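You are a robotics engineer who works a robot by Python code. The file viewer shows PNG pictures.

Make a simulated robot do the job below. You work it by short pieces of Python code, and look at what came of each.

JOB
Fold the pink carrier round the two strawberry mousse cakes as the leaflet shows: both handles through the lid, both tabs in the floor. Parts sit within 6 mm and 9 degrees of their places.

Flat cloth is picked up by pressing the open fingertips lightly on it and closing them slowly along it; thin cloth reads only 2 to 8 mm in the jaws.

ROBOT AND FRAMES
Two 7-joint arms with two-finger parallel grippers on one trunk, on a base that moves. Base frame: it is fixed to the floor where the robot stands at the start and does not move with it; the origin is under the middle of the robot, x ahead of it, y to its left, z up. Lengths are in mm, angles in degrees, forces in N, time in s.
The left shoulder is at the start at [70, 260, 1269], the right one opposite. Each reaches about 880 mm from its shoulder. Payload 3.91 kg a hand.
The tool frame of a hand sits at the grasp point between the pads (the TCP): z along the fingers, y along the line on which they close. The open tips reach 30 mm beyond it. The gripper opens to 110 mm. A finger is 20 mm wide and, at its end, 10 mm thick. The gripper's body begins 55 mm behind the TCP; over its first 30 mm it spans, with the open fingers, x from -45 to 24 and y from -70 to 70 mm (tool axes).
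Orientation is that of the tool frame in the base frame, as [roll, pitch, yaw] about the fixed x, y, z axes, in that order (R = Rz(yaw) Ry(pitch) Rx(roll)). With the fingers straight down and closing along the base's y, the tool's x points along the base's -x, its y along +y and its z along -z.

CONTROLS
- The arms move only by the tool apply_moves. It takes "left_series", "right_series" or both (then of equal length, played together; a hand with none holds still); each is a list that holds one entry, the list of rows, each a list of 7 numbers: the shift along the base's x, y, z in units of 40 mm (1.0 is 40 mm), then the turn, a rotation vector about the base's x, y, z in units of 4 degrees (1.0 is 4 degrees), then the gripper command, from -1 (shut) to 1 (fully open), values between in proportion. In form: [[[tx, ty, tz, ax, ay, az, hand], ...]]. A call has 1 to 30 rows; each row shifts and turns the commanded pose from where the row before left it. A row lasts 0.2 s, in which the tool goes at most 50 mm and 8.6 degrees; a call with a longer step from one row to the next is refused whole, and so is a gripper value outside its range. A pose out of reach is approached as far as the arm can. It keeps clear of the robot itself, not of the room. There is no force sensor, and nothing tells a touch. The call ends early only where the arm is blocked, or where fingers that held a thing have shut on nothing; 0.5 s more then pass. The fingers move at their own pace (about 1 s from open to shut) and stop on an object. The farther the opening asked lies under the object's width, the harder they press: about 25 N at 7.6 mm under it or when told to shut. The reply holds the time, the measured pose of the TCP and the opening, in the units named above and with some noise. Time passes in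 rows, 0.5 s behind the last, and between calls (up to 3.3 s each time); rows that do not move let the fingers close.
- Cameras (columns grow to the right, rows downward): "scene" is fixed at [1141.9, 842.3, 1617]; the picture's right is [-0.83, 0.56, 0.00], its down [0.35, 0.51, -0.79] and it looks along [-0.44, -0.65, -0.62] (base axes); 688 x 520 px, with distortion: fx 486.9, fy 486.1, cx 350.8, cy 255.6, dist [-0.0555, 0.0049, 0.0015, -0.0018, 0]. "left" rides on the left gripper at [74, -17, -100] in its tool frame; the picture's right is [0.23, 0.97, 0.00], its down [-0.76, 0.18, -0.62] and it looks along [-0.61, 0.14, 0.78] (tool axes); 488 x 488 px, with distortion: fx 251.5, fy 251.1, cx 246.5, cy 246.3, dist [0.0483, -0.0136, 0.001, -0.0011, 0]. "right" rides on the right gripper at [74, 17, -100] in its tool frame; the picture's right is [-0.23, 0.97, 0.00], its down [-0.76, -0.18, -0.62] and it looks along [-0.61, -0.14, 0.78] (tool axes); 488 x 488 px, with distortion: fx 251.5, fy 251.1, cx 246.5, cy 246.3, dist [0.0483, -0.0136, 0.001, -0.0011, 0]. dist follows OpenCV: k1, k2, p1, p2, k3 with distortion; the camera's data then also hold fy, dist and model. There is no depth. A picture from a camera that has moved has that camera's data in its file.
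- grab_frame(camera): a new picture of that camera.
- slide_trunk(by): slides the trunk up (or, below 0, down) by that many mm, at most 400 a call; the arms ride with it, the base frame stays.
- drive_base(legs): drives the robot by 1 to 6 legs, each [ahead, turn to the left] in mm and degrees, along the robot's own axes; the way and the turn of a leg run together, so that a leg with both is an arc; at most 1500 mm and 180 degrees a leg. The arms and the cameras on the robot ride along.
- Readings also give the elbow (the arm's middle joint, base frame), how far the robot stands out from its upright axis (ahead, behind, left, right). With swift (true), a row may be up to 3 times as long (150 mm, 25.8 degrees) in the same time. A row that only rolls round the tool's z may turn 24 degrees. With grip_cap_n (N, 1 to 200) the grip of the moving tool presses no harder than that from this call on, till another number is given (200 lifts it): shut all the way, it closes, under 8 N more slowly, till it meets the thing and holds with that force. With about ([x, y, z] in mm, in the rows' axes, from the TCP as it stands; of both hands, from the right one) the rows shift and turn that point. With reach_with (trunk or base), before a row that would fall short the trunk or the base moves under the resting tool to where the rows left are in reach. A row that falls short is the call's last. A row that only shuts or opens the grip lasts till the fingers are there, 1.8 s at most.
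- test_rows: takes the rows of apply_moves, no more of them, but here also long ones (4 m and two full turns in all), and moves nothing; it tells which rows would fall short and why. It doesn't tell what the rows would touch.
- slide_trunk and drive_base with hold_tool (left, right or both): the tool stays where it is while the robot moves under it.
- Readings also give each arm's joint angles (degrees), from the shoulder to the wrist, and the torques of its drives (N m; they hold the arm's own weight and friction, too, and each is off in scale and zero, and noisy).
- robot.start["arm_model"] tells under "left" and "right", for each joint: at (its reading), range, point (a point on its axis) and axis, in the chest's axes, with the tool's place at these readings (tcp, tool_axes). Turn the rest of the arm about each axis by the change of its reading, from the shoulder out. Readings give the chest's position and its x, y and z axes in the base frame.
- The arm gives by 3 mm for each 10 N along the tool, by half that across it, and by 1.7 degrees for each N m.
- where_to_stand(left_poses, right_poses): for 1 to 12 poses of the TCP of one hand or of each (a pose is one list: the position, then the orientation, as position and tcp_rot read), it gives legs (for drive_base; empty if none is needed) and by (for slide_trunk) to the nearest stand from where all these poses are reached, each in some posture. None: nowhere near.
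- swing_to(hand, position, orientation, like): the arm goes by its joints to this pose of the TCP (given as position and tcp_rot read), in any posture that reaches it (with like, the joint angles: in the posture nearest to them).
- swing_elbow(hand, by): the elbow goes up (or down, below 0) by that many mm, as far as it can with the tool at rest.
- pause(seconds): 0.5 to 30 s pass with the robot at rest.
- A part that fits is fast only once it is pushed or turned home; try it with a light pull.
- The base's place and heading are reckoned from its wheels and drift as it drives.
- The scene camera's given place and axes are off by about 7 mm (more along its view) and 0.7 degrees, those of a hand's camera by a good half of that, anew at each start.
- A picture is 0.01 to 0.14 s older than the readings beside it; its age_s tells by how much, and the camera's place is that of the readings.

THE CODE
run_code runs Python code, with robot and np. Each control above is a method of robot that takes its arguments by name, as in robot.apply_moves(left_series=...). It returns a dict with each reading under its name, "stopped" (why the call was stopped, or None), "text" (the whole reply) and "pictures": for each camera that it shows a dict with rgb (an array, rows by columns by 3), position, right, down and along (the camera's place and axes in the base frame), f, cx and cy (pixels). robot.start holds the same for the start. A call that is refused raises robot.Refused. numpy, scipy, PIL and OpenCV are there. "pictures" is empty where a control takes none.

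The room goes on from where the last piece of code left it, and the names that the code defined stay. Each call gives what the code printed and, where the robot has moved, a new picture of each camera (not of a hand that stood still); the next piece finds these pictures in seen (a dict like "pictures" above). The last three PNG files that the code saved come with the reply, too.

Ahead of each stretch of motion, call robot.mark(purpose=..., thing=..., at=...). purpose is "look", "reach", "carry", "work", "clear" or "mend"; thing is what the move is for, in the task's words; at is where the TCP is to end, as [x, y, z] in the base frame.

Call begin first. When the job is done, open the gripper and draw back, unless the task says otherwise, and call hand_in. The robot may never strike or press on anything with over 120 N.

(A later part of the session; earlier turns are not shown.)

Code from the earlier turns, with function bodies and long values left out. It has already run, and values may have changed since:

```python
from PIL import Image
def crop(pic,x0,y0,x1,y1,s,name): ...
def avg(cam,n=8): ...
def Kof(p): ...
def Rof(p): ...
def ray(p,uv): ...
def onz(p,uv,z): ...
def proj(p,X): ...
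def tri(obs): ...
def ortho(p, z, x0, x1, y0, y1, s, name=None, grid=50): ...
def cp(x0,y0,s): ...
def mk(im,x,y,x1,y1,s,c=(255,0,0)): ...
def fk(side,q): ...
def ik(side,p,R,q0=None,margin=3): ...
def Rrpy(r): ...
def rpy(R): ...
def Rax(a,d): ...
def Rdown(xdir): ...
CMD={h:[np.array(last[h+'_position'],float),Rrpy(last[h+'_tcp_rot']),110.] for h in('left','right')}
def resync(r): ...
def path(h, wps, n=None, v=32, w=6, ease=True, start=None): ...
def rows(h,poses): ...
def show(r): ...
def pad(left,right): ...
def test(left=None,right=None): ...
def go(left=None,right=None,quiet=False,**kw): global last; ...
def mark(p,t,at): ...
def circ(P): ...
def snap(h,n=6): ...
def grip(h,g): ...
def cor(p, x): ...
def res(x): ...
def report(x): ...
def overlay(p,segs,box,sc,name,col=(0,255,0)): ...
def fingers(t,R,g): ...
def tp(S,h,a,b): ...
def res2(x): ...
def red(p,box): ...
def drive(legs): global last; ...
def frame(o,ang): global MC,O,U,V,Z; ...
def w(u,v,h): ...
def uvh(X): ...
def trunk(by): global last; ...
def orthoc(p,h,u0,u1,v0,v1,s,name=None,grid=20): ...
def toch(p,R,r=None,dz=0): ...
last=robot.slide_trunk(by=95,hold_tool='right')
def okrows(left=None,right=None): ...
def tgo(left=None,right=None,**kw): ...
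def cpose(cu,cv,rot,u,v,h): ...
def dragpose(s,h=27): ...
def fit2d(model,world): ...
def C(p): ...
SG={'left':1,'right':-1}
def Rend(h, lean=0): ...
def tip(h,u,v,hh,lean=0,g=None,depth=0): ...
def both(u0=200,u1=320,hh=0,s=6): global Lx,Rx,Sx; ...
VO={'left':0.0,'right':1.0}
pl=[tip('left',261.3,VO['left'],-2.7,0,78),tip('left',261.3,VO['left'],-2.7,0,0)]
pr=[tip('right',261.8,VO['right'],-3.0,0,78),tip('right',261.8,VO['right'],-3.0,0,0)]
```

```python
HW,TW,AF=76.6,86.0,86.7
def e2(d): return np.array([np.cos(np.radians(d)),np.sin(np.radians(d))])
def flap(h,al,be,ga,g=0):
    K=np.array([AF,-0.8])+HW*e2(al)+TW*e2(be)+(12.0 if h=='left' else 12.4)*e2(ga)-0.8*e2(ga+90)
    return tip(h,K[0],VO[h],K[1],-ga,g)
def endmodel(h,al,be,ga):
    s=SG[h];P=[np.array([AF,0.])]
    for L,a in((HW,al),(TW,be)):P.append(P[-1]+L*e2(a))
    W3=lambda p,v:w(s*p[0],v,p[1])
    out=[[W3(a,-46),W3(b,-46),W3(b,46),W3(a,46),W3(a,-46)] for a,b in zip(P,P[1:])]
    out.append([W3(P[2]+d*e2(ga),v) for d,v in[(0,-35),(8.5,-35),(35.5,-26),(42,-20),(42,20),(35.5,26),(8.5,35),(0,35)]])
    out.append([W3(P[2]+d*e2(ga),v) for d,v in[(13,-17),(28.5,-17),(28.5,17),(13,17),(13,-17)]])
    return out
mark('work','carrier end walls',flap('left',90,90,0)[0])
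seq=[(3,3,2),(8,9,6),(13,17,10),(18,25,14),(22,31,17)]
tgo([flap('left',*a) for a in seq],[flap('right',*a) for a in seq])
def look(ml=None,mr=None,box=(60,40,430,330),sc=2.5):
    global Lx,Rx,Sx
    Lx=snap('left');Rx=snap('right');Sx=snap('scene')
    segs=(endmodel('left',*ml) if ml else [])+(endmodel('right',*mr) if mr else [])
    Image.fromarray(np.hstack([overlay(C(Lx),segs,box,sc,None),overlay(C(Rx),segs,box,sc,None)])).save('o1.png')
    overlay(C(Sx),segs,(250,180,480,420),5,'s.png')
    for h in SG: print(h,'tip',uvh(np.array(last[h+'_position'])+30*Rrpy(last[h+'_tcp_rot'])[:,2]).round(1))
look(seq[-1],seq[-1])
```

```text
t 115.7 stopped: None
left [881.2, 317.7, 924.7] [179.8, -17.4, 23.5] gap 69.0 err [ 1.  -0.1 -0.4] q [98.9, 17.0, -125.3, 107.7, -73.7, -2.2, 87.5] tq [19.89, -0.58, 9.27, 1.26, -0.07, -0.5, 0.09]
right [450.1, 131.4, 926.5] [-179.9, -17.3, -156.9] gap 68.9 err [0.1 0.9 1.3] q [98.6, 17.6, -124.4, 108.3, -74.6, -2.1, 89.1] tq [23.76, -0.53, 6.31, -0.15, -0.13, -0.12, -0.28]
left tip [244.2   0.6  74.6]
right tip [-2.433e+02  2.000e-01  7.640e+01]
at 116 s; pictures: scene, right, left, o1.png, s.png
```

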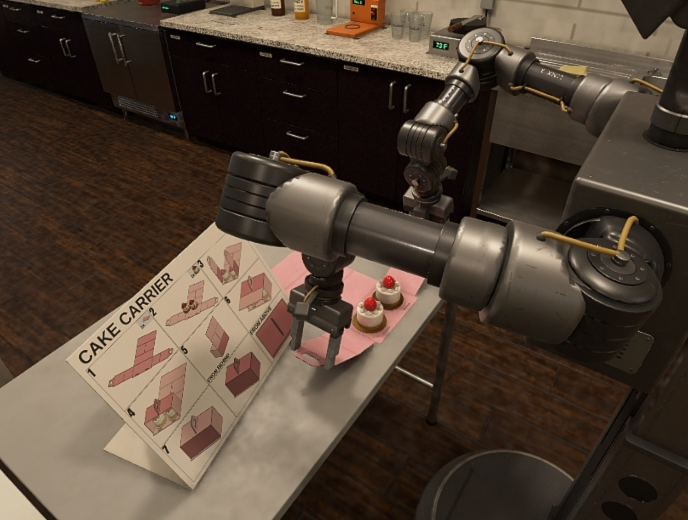

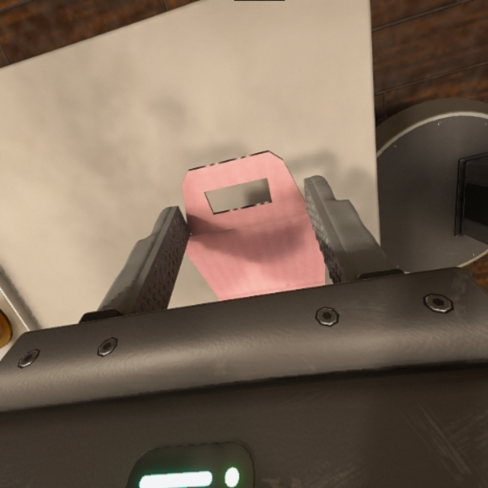

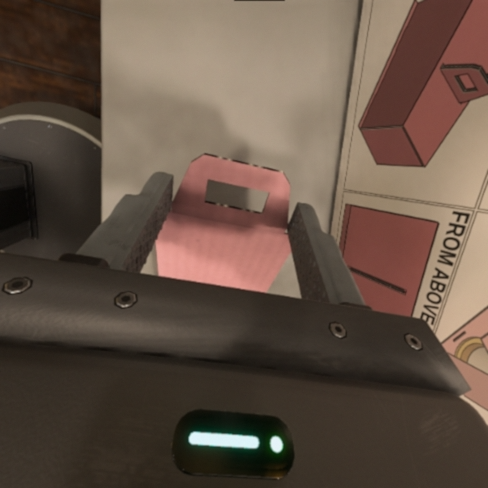

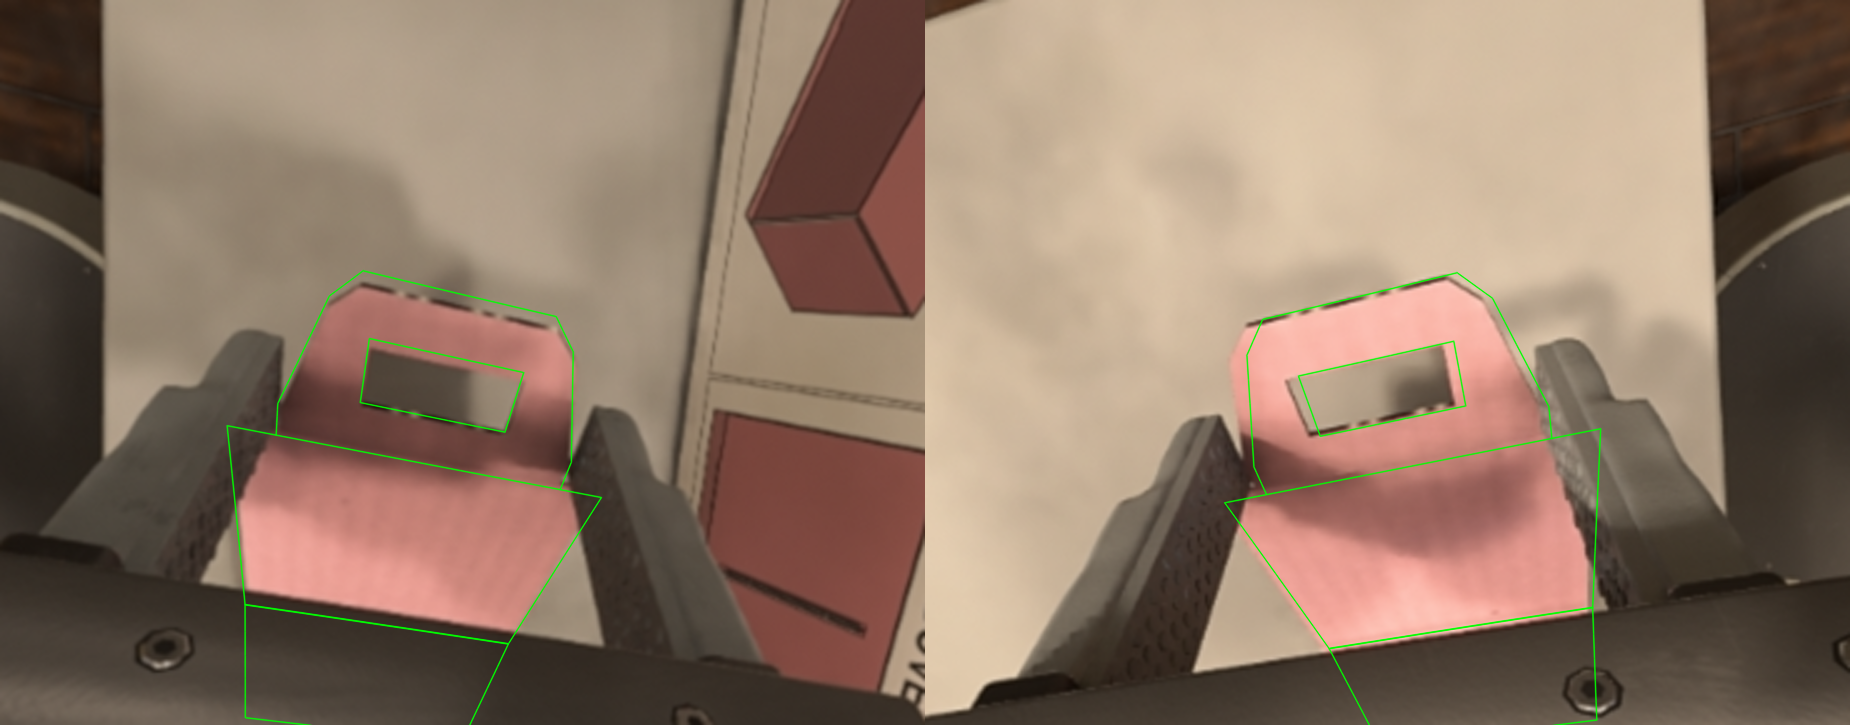

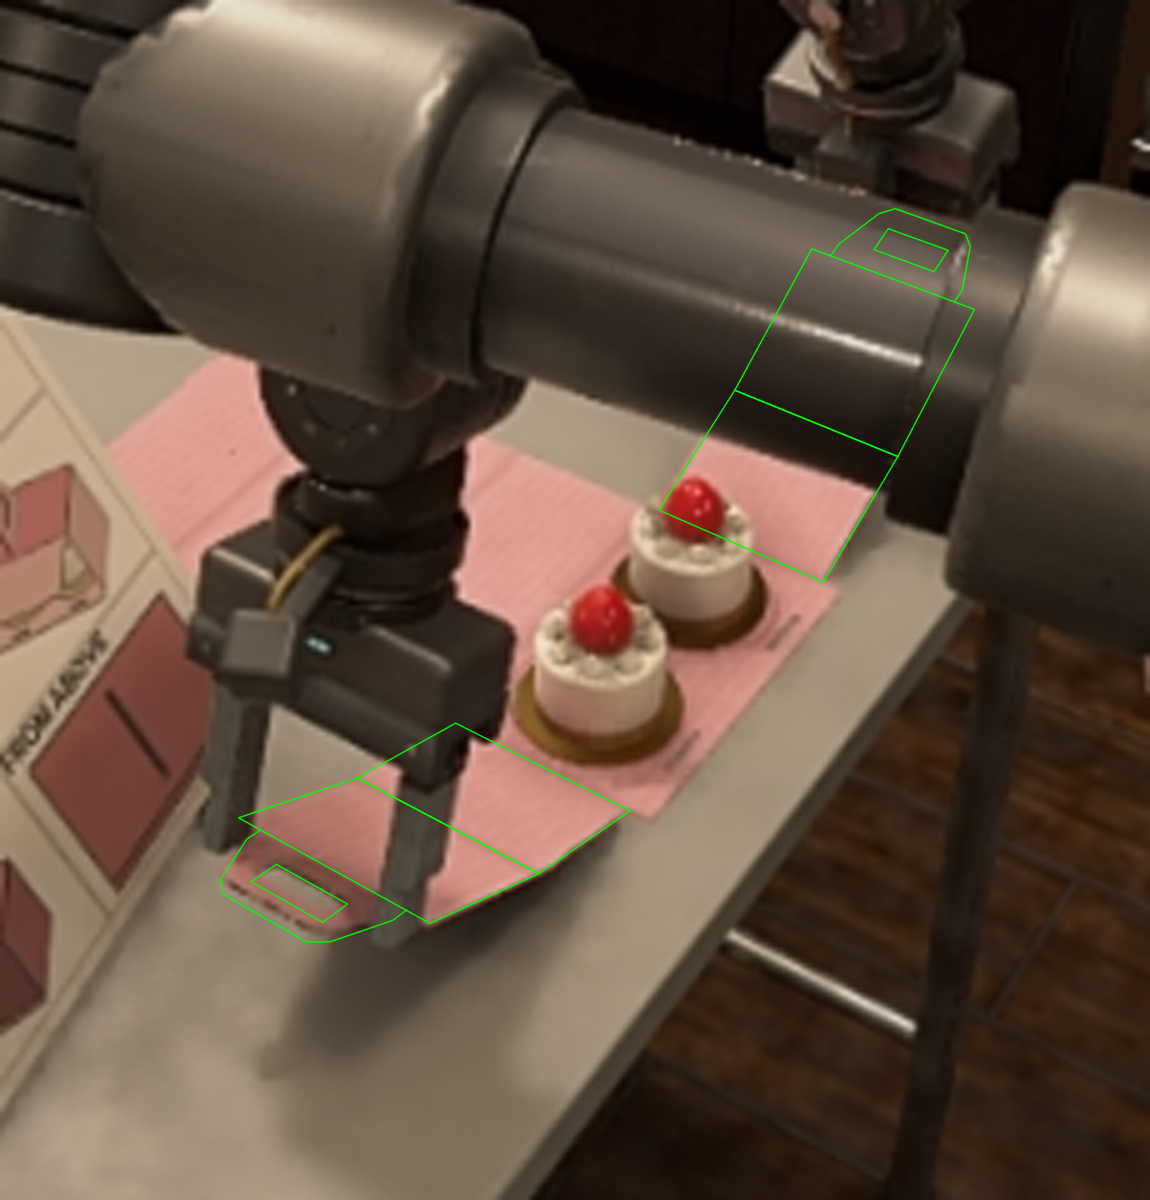

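```python
def onv(p,uv,v):
    d=ray(p,uv);o=np.array(p['position']);t=(v-uvh(o)[1])/(d@V);return uvh(o+t*d)
def pair(p,uv1,uv2,wd):
    # two points that differ only in v by wd (uv1 = the front one)
    d1,d2=ray(p,uv1),ray(p,uv2);t=np.linalg.lstsq(np.c_[-d1,d2],V*wd,rcond=None)[0];return uvh(np.array(p['position'])+(t[0]*d1+t[1]*d2)/2)
Image.fromarray(np.hstack([overlay(Lx,[],(150,130,320,270),5.5,None),overlay(Rx,[],(160,130,330,270),5.5,None)])).save('o2.png')
for ga in(24,31):
    Image.fromarray(np.hstack([overlay(C(Lx),endmodel('left',22,30,ga),(150,130,320,270),5.5,None),overlay(C(Sx),endmodel('left',22,30,ga),(285,320,355,390),11,None)])).save('g%d.png'%ga)
```

```text
at 116 s; pictures: o2.png, g24.png, g31.png
```

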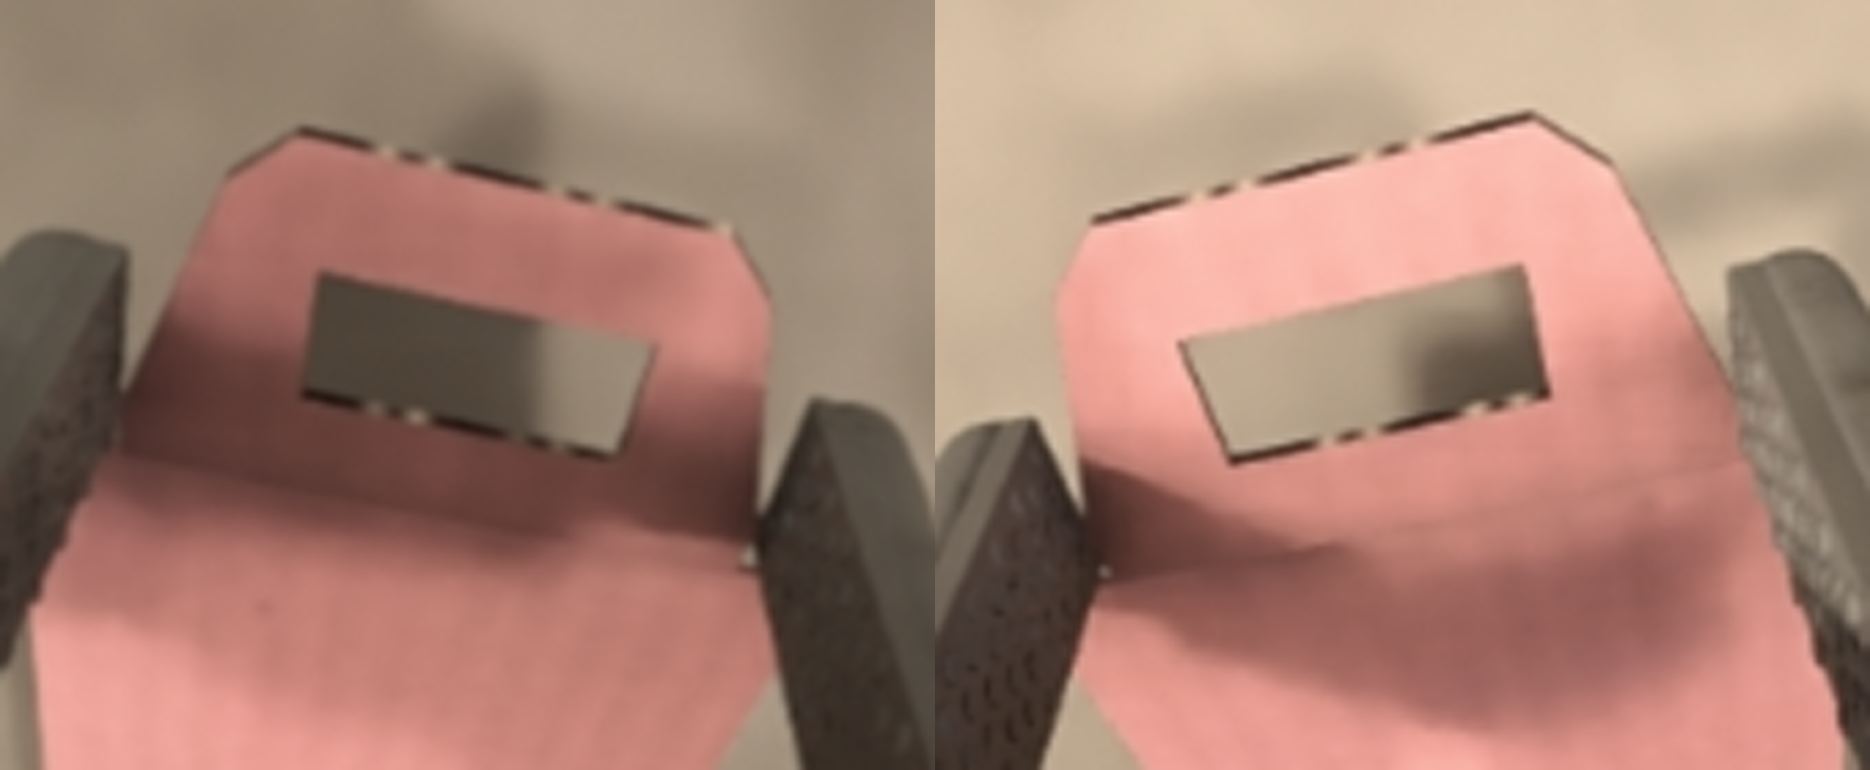

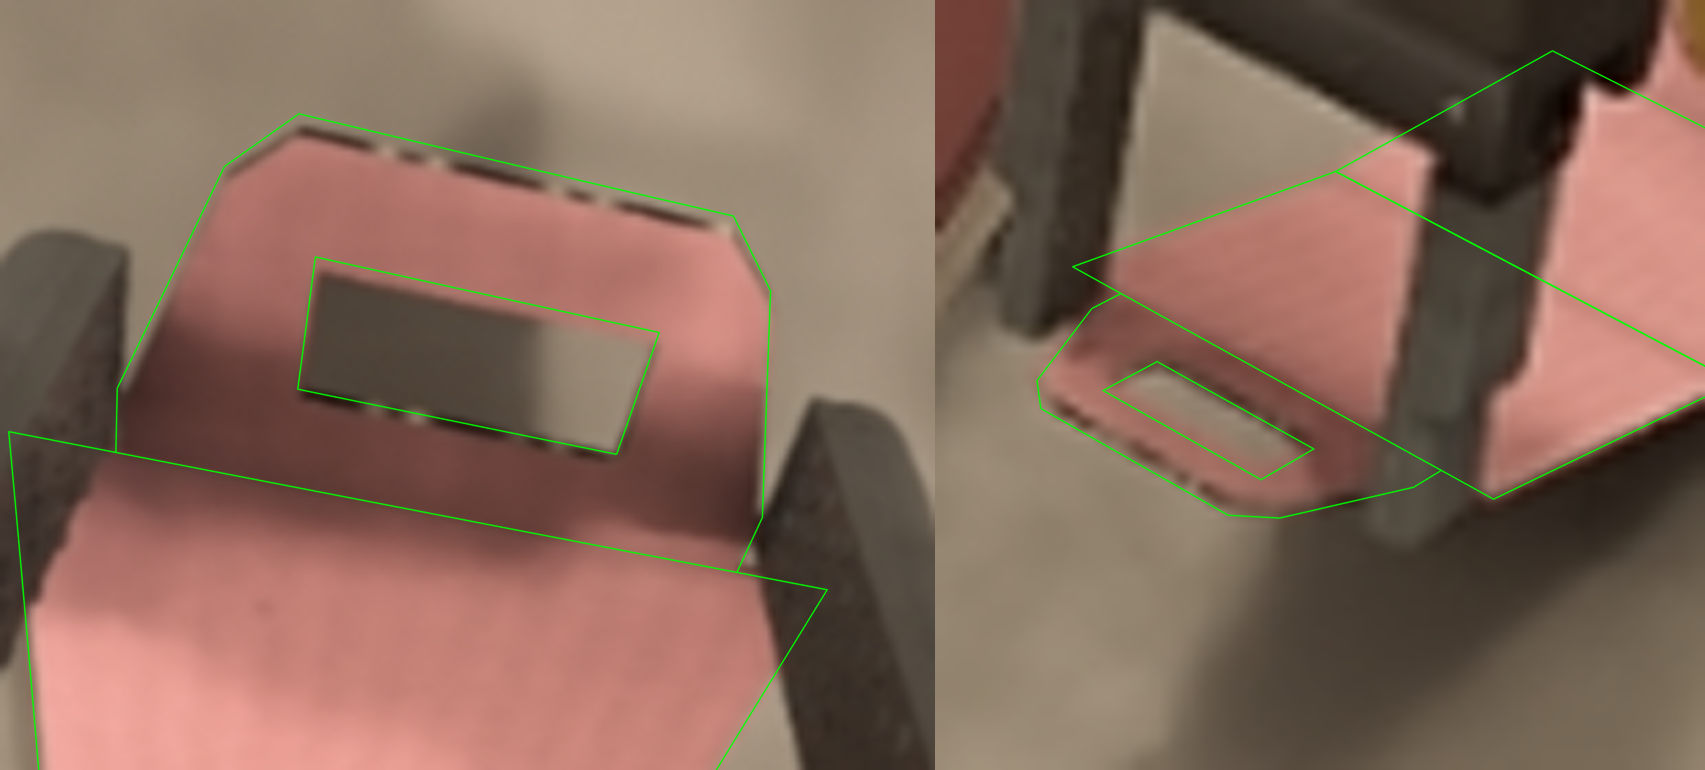

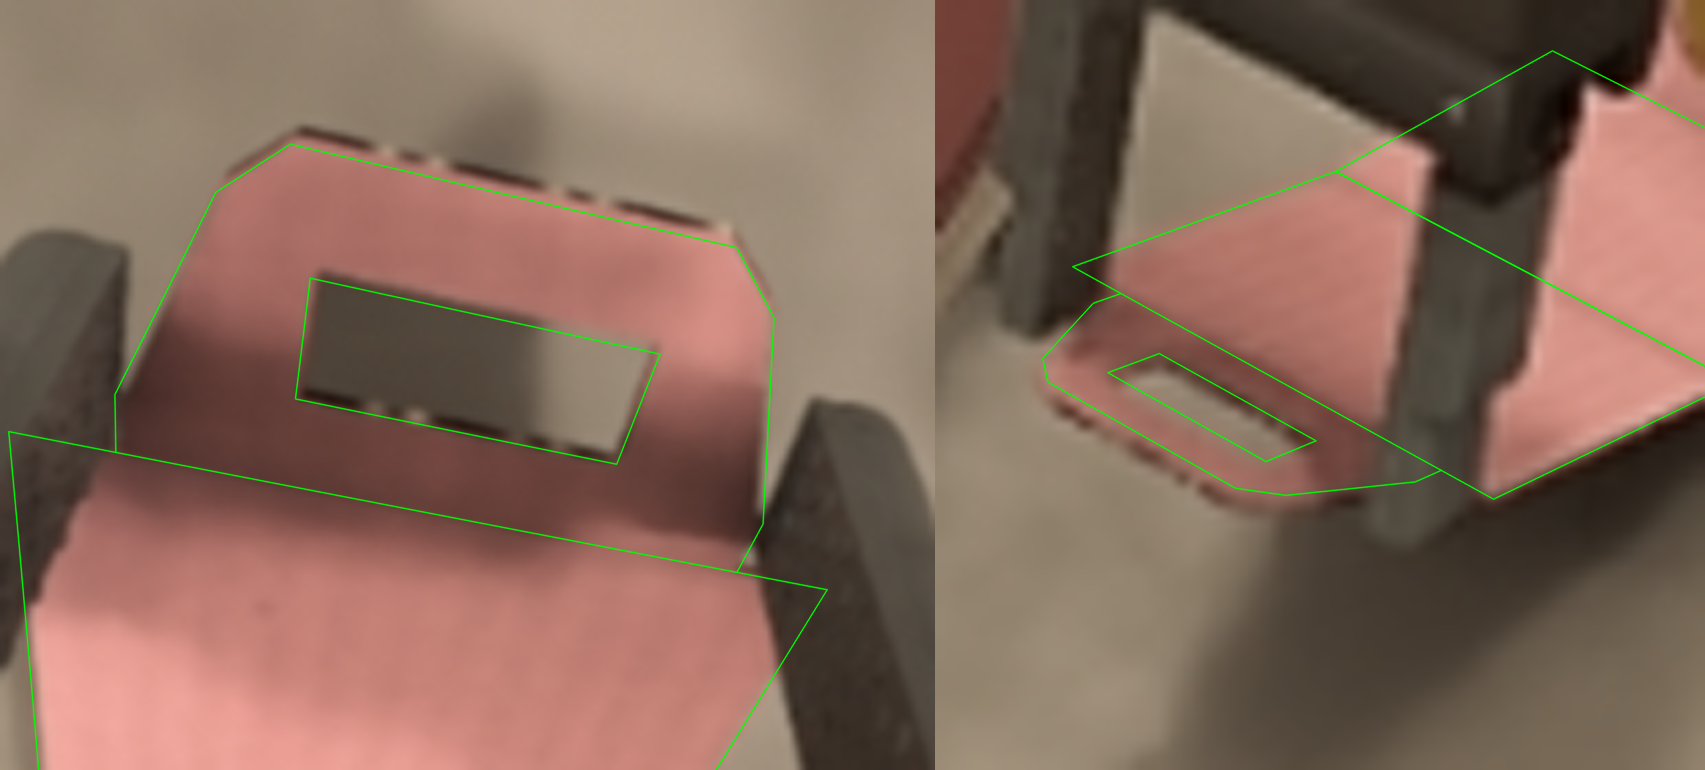

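```python
def flap(h,al,be,lean,g=0,piv=6.0):
    K=np.array([AF,-0.8])+HW*e2(al)+TW*e2(be)+piv*e2(be-5)+((12.0 if h=='left' else 12.4)-piv)*e2(-lean)-0.8*e2(90-lean)
    return tip(h,K[0],VO[h],K[1],lean,g)
seq=[(27,35,-17),(35,43,-16),(44,51,-14),(53,60,-11),(62,68,-8),(71,76,-5),(80,83,-2),(88,90,1),(94,95,4),(97,98,5)]
tgo([flap('left',*a) for a in seq],[flap('right',*a) for a in seq])
look((97,98,93),(97,98,93))
```

```text
t 118.2 stopped: None
left [733.3, 254.0, 1016.4] [-179.9, 4.9, 23.5] gap 69.0 err [ 0.7  0.1 -0. ] q [106.4, 12.7, -112.2, 109.0, -62.5, 8.9, 95.4] tq [19.36, 0.56, 9.71, 0.3, 0.2, -0.61, 0.13]
right [598.2, 195.7, 1016.5] [179.9, 5.2, -156.7] gap 68.9 err [0.6 1.3 0.1] q [106.0, 13.2, -111.6, 109.4, -62.9, 8.5, 96.5] tq [23.41, 1.14, 7.53, -0.61, 0.37, -0.12, -0.11]
left tip [ 71.7   0.2 165. ]
right tip [-70.2  -0.  165.1]
at 118 s; pictures: scene, right, left, o1.png, s.png
```

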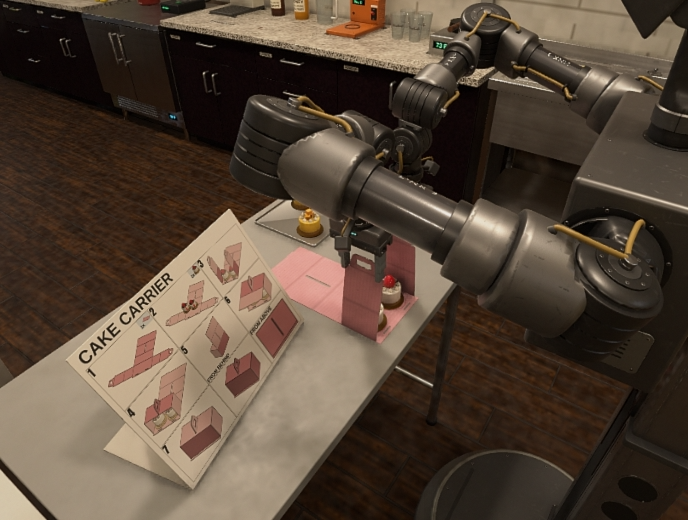

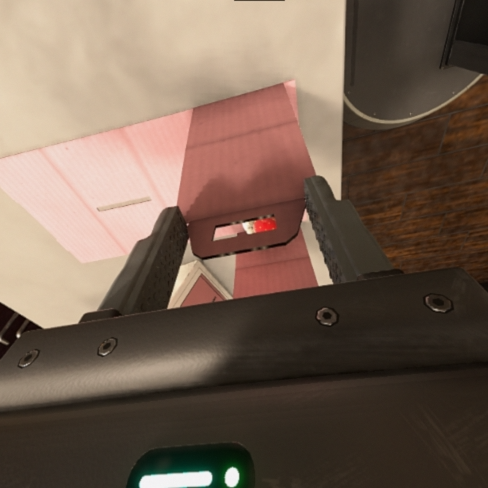

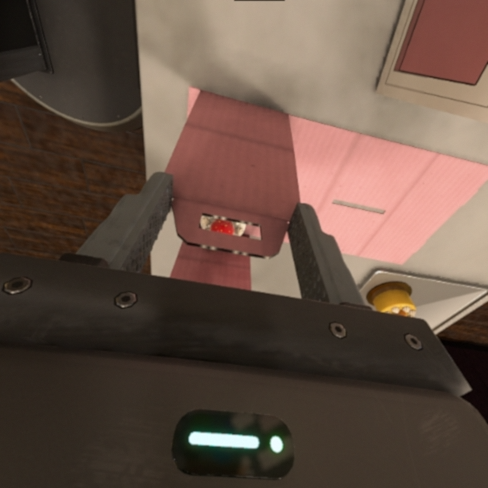

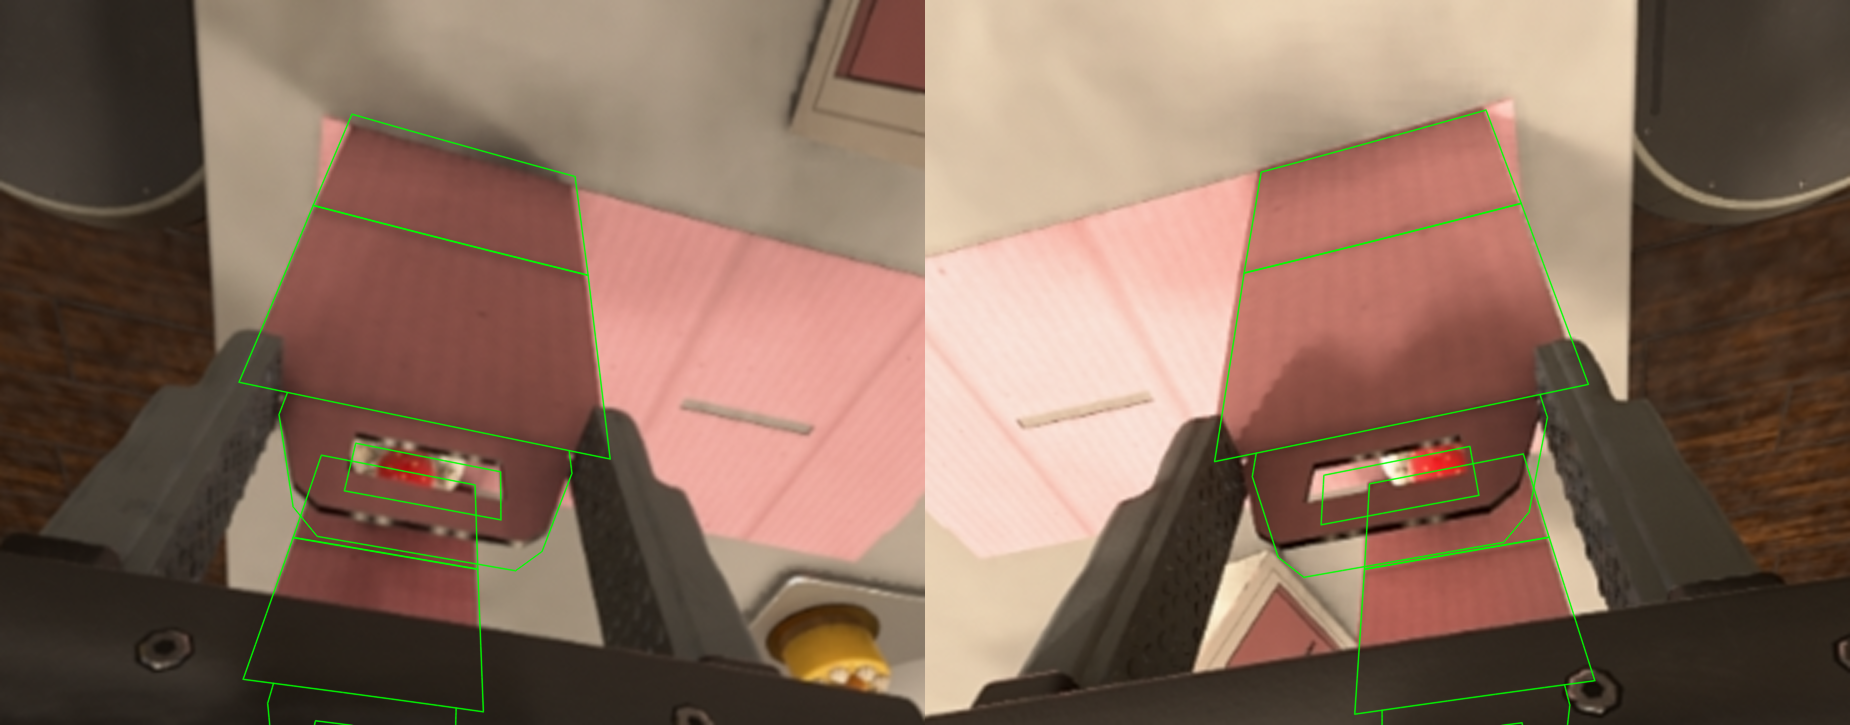

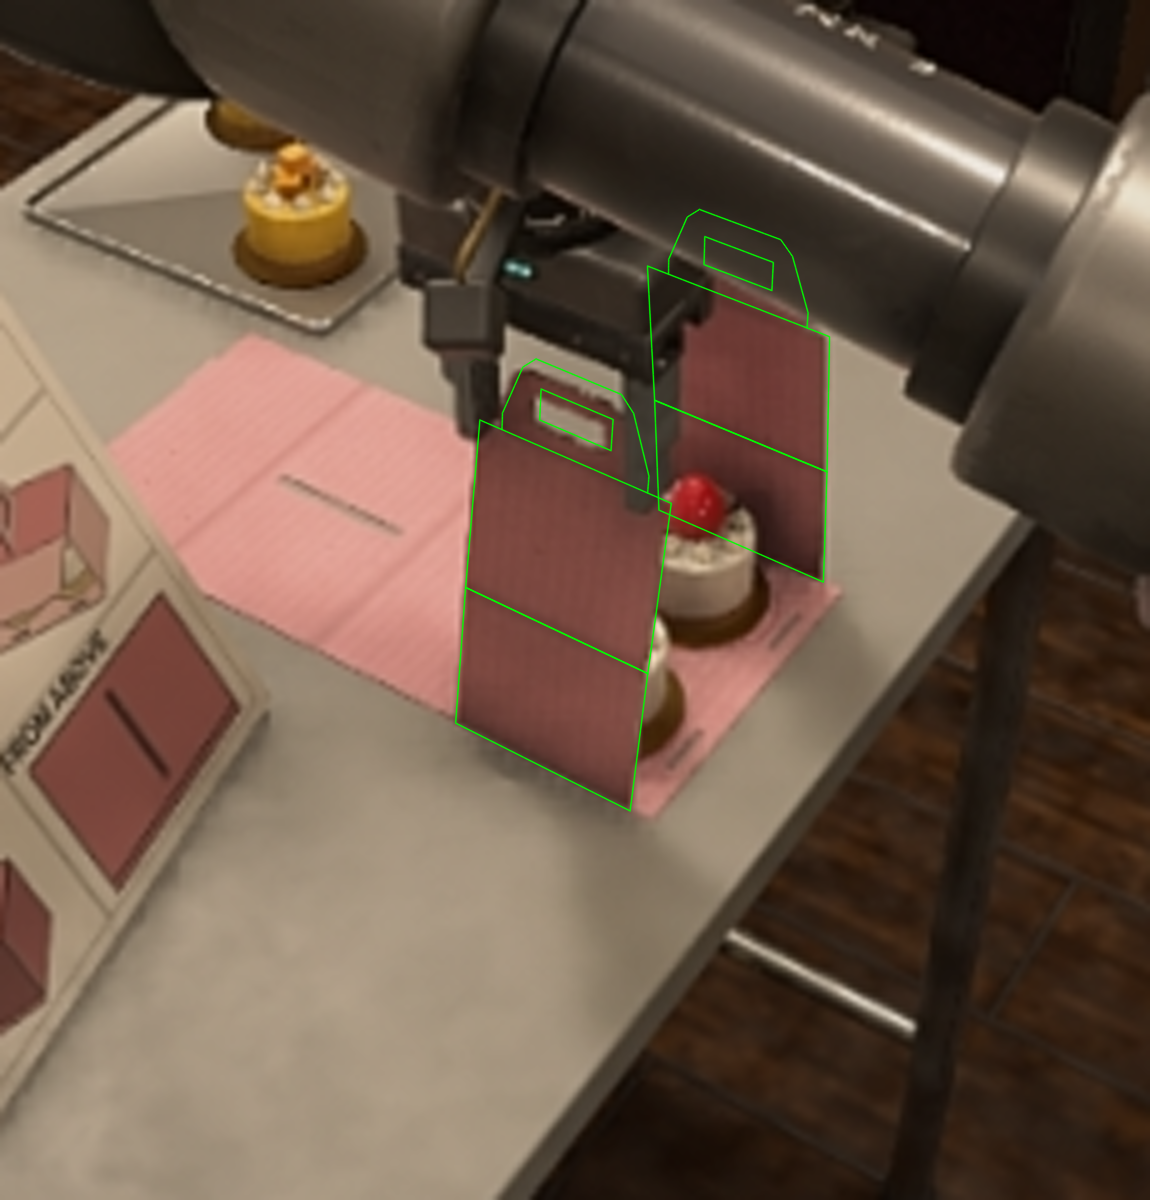

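```python
def flap(h,al,be,ga,lean,g=0,piv=5.5):
    K=np.array([AF,-0.8])+HW*e2(al)+TW*e2(be)+piv*e2(ga)+((12.0 if h=='left' else 12.4)-6)*e2(-lean)-0.8*e2(90-lean)
    return tip(h,K[0]-SG[h]*0.7,VO[h],K[1],lean,g)
mark('work','carrier tops and handles',flap('left',90,170,90,28)[0])
seq=[(97,98,84,5),(95,101,85,6),(92,106,87,8),(90,112,90,10),(90,118,92,12),(90,122,93,13)]
tgo([flap('left',*a) for a in seq],[flap('right',*a) for a in seq],grip_cap_n=200)
look((90,122,93),(90,122,93))
```

```text
t 119.8 stopped: None
left [713.4, 246.6, 1005.5] [179.8, 13.3, 23.4] gap 68.8 err [0.1 1.  2.7] q [102.4, 15.6, -110.1, 109.6, -56.9, 4.8, 93.6] tq [17.19, -0.55, 8.21, 2.02, -0.29, 0.23, 0.14]
right [614.8, 202.8, 1004.9] [180.0, 13.4, -156.6] gap 68.7 err [-0.8  0.6  2.2] q [102.1, 16.1, -109.6, 109.8, -57.5, 4.8, 94.4] tq [22.53, 1.11, 5.82, -1.16, -0.19, -0.36, 0.01]
left tip [ 46.1  -0.8 154.8]
right tip [-4.790e+01  1.000e-01  1.542e+02]
at 120 s; pictures: scene, right, left, o1.png, s.png
```

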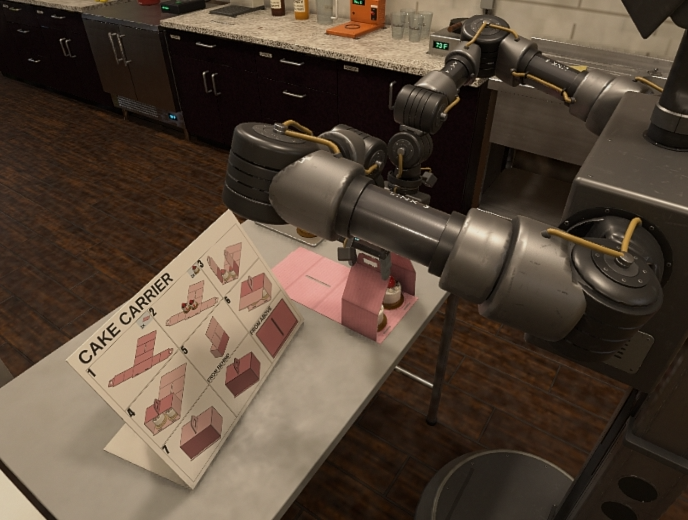

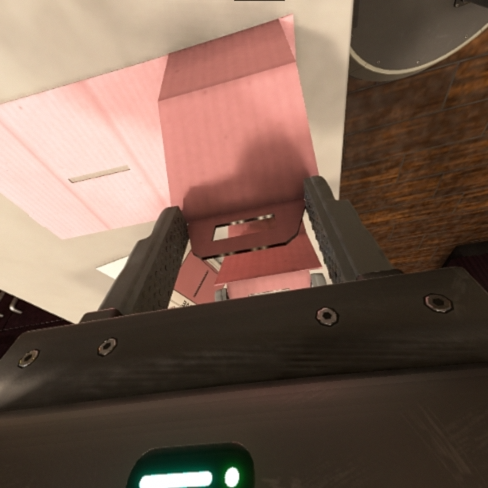

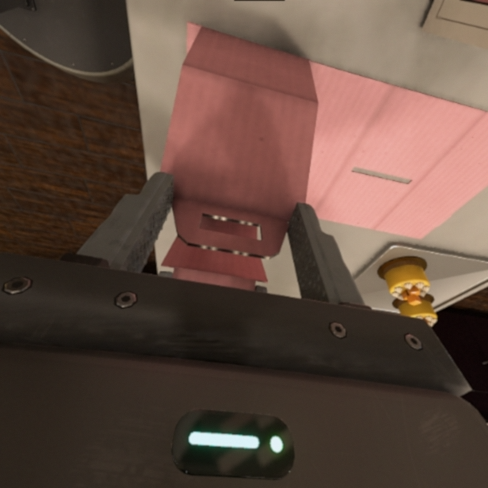

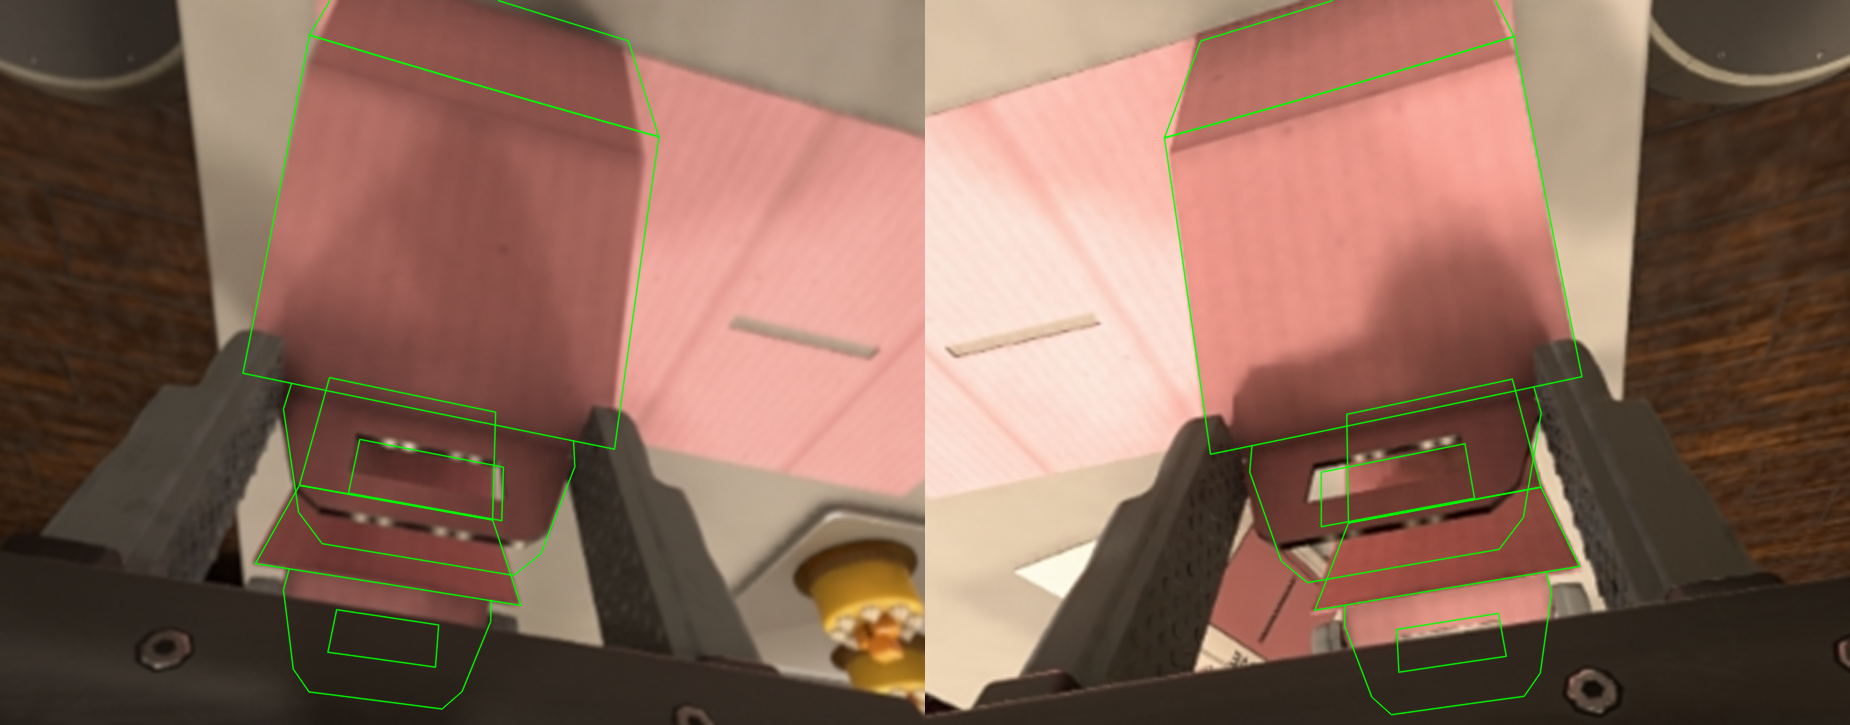

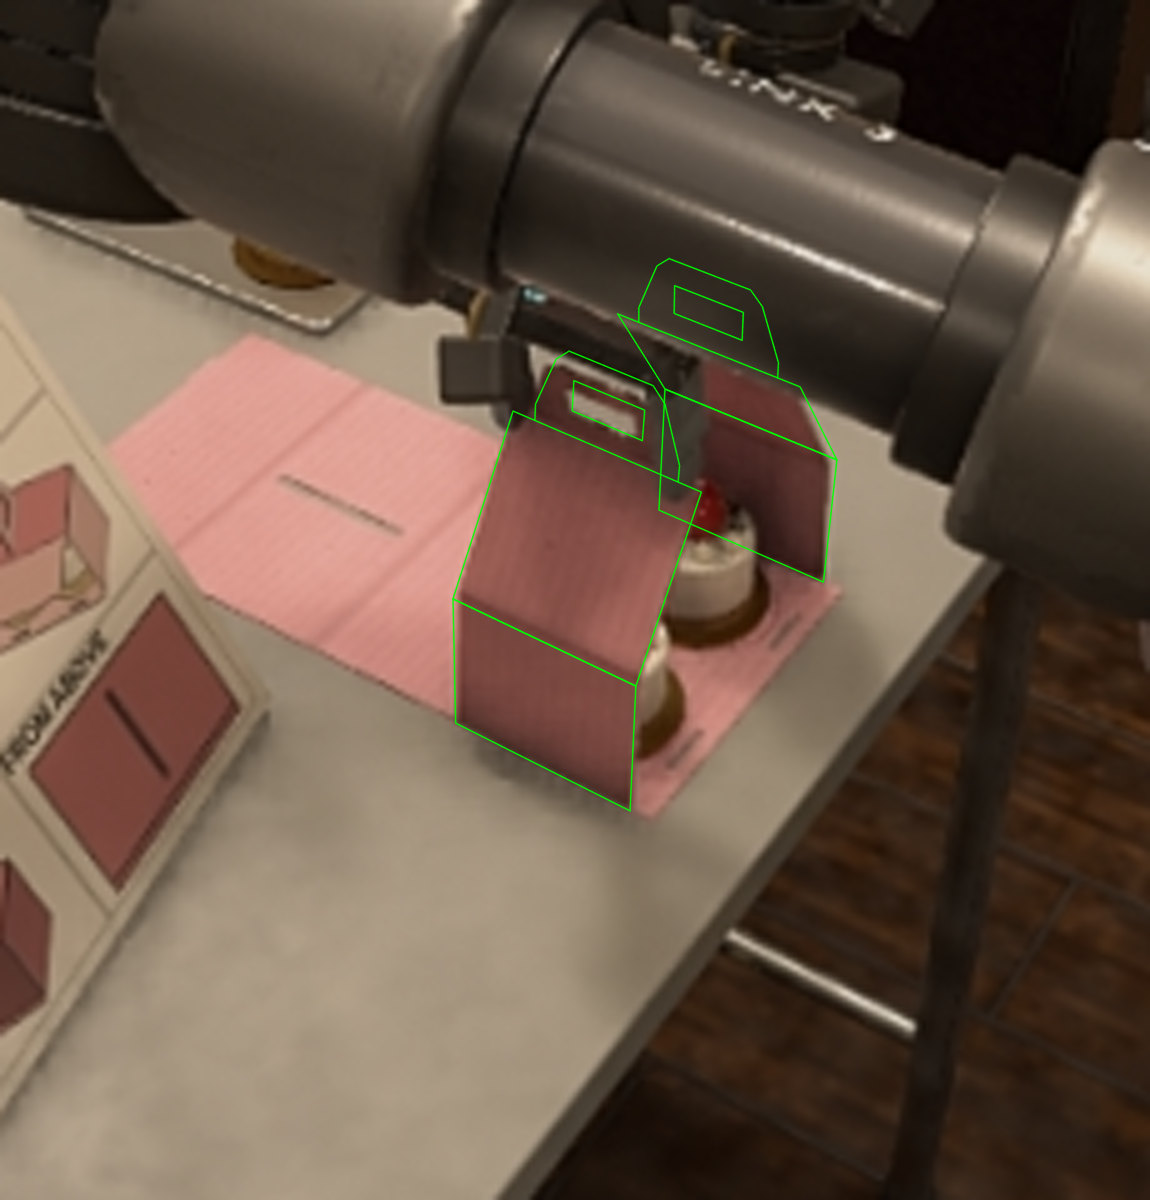

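```python
La,Ra,Sa=Lx,Rx,Sx
go(left=grip('left',77))
look((94,119,76),(94,119,76),box=(100,0,400,320),sc=3)
```

```text
t 120.6 stopped: None
left [714.0, 247.1, 1004.4] [179.9, 13.2, 23.5] gap 76.8 err [0.7 1.5 1.6] q [102.3, 15.5, -110.2, 109.4, -57.0, 5.0, 93.6] tq [18.4, -0.65, 9.73, 1.19, 0.17, 0.0, 0.07]
right [614.8, 202.8, 1004.6] [180.0, 13.4, -156.5] gap 68.7 err [-0.8  0.6  1.9] q [102.0, 16.2, -109.6, 109.8, -57.5, 4.7, 94.3] tq [22.85, 0.81, 6.56, -1.01, 0.08, -0.2, -0.03]
left tip [ 46.9  -1.1 153.7]
right tip [-4.790e+01  1.000e-01  1.539e+02]
at 121 s; pictures: scene, left, o1.png, s.png
```

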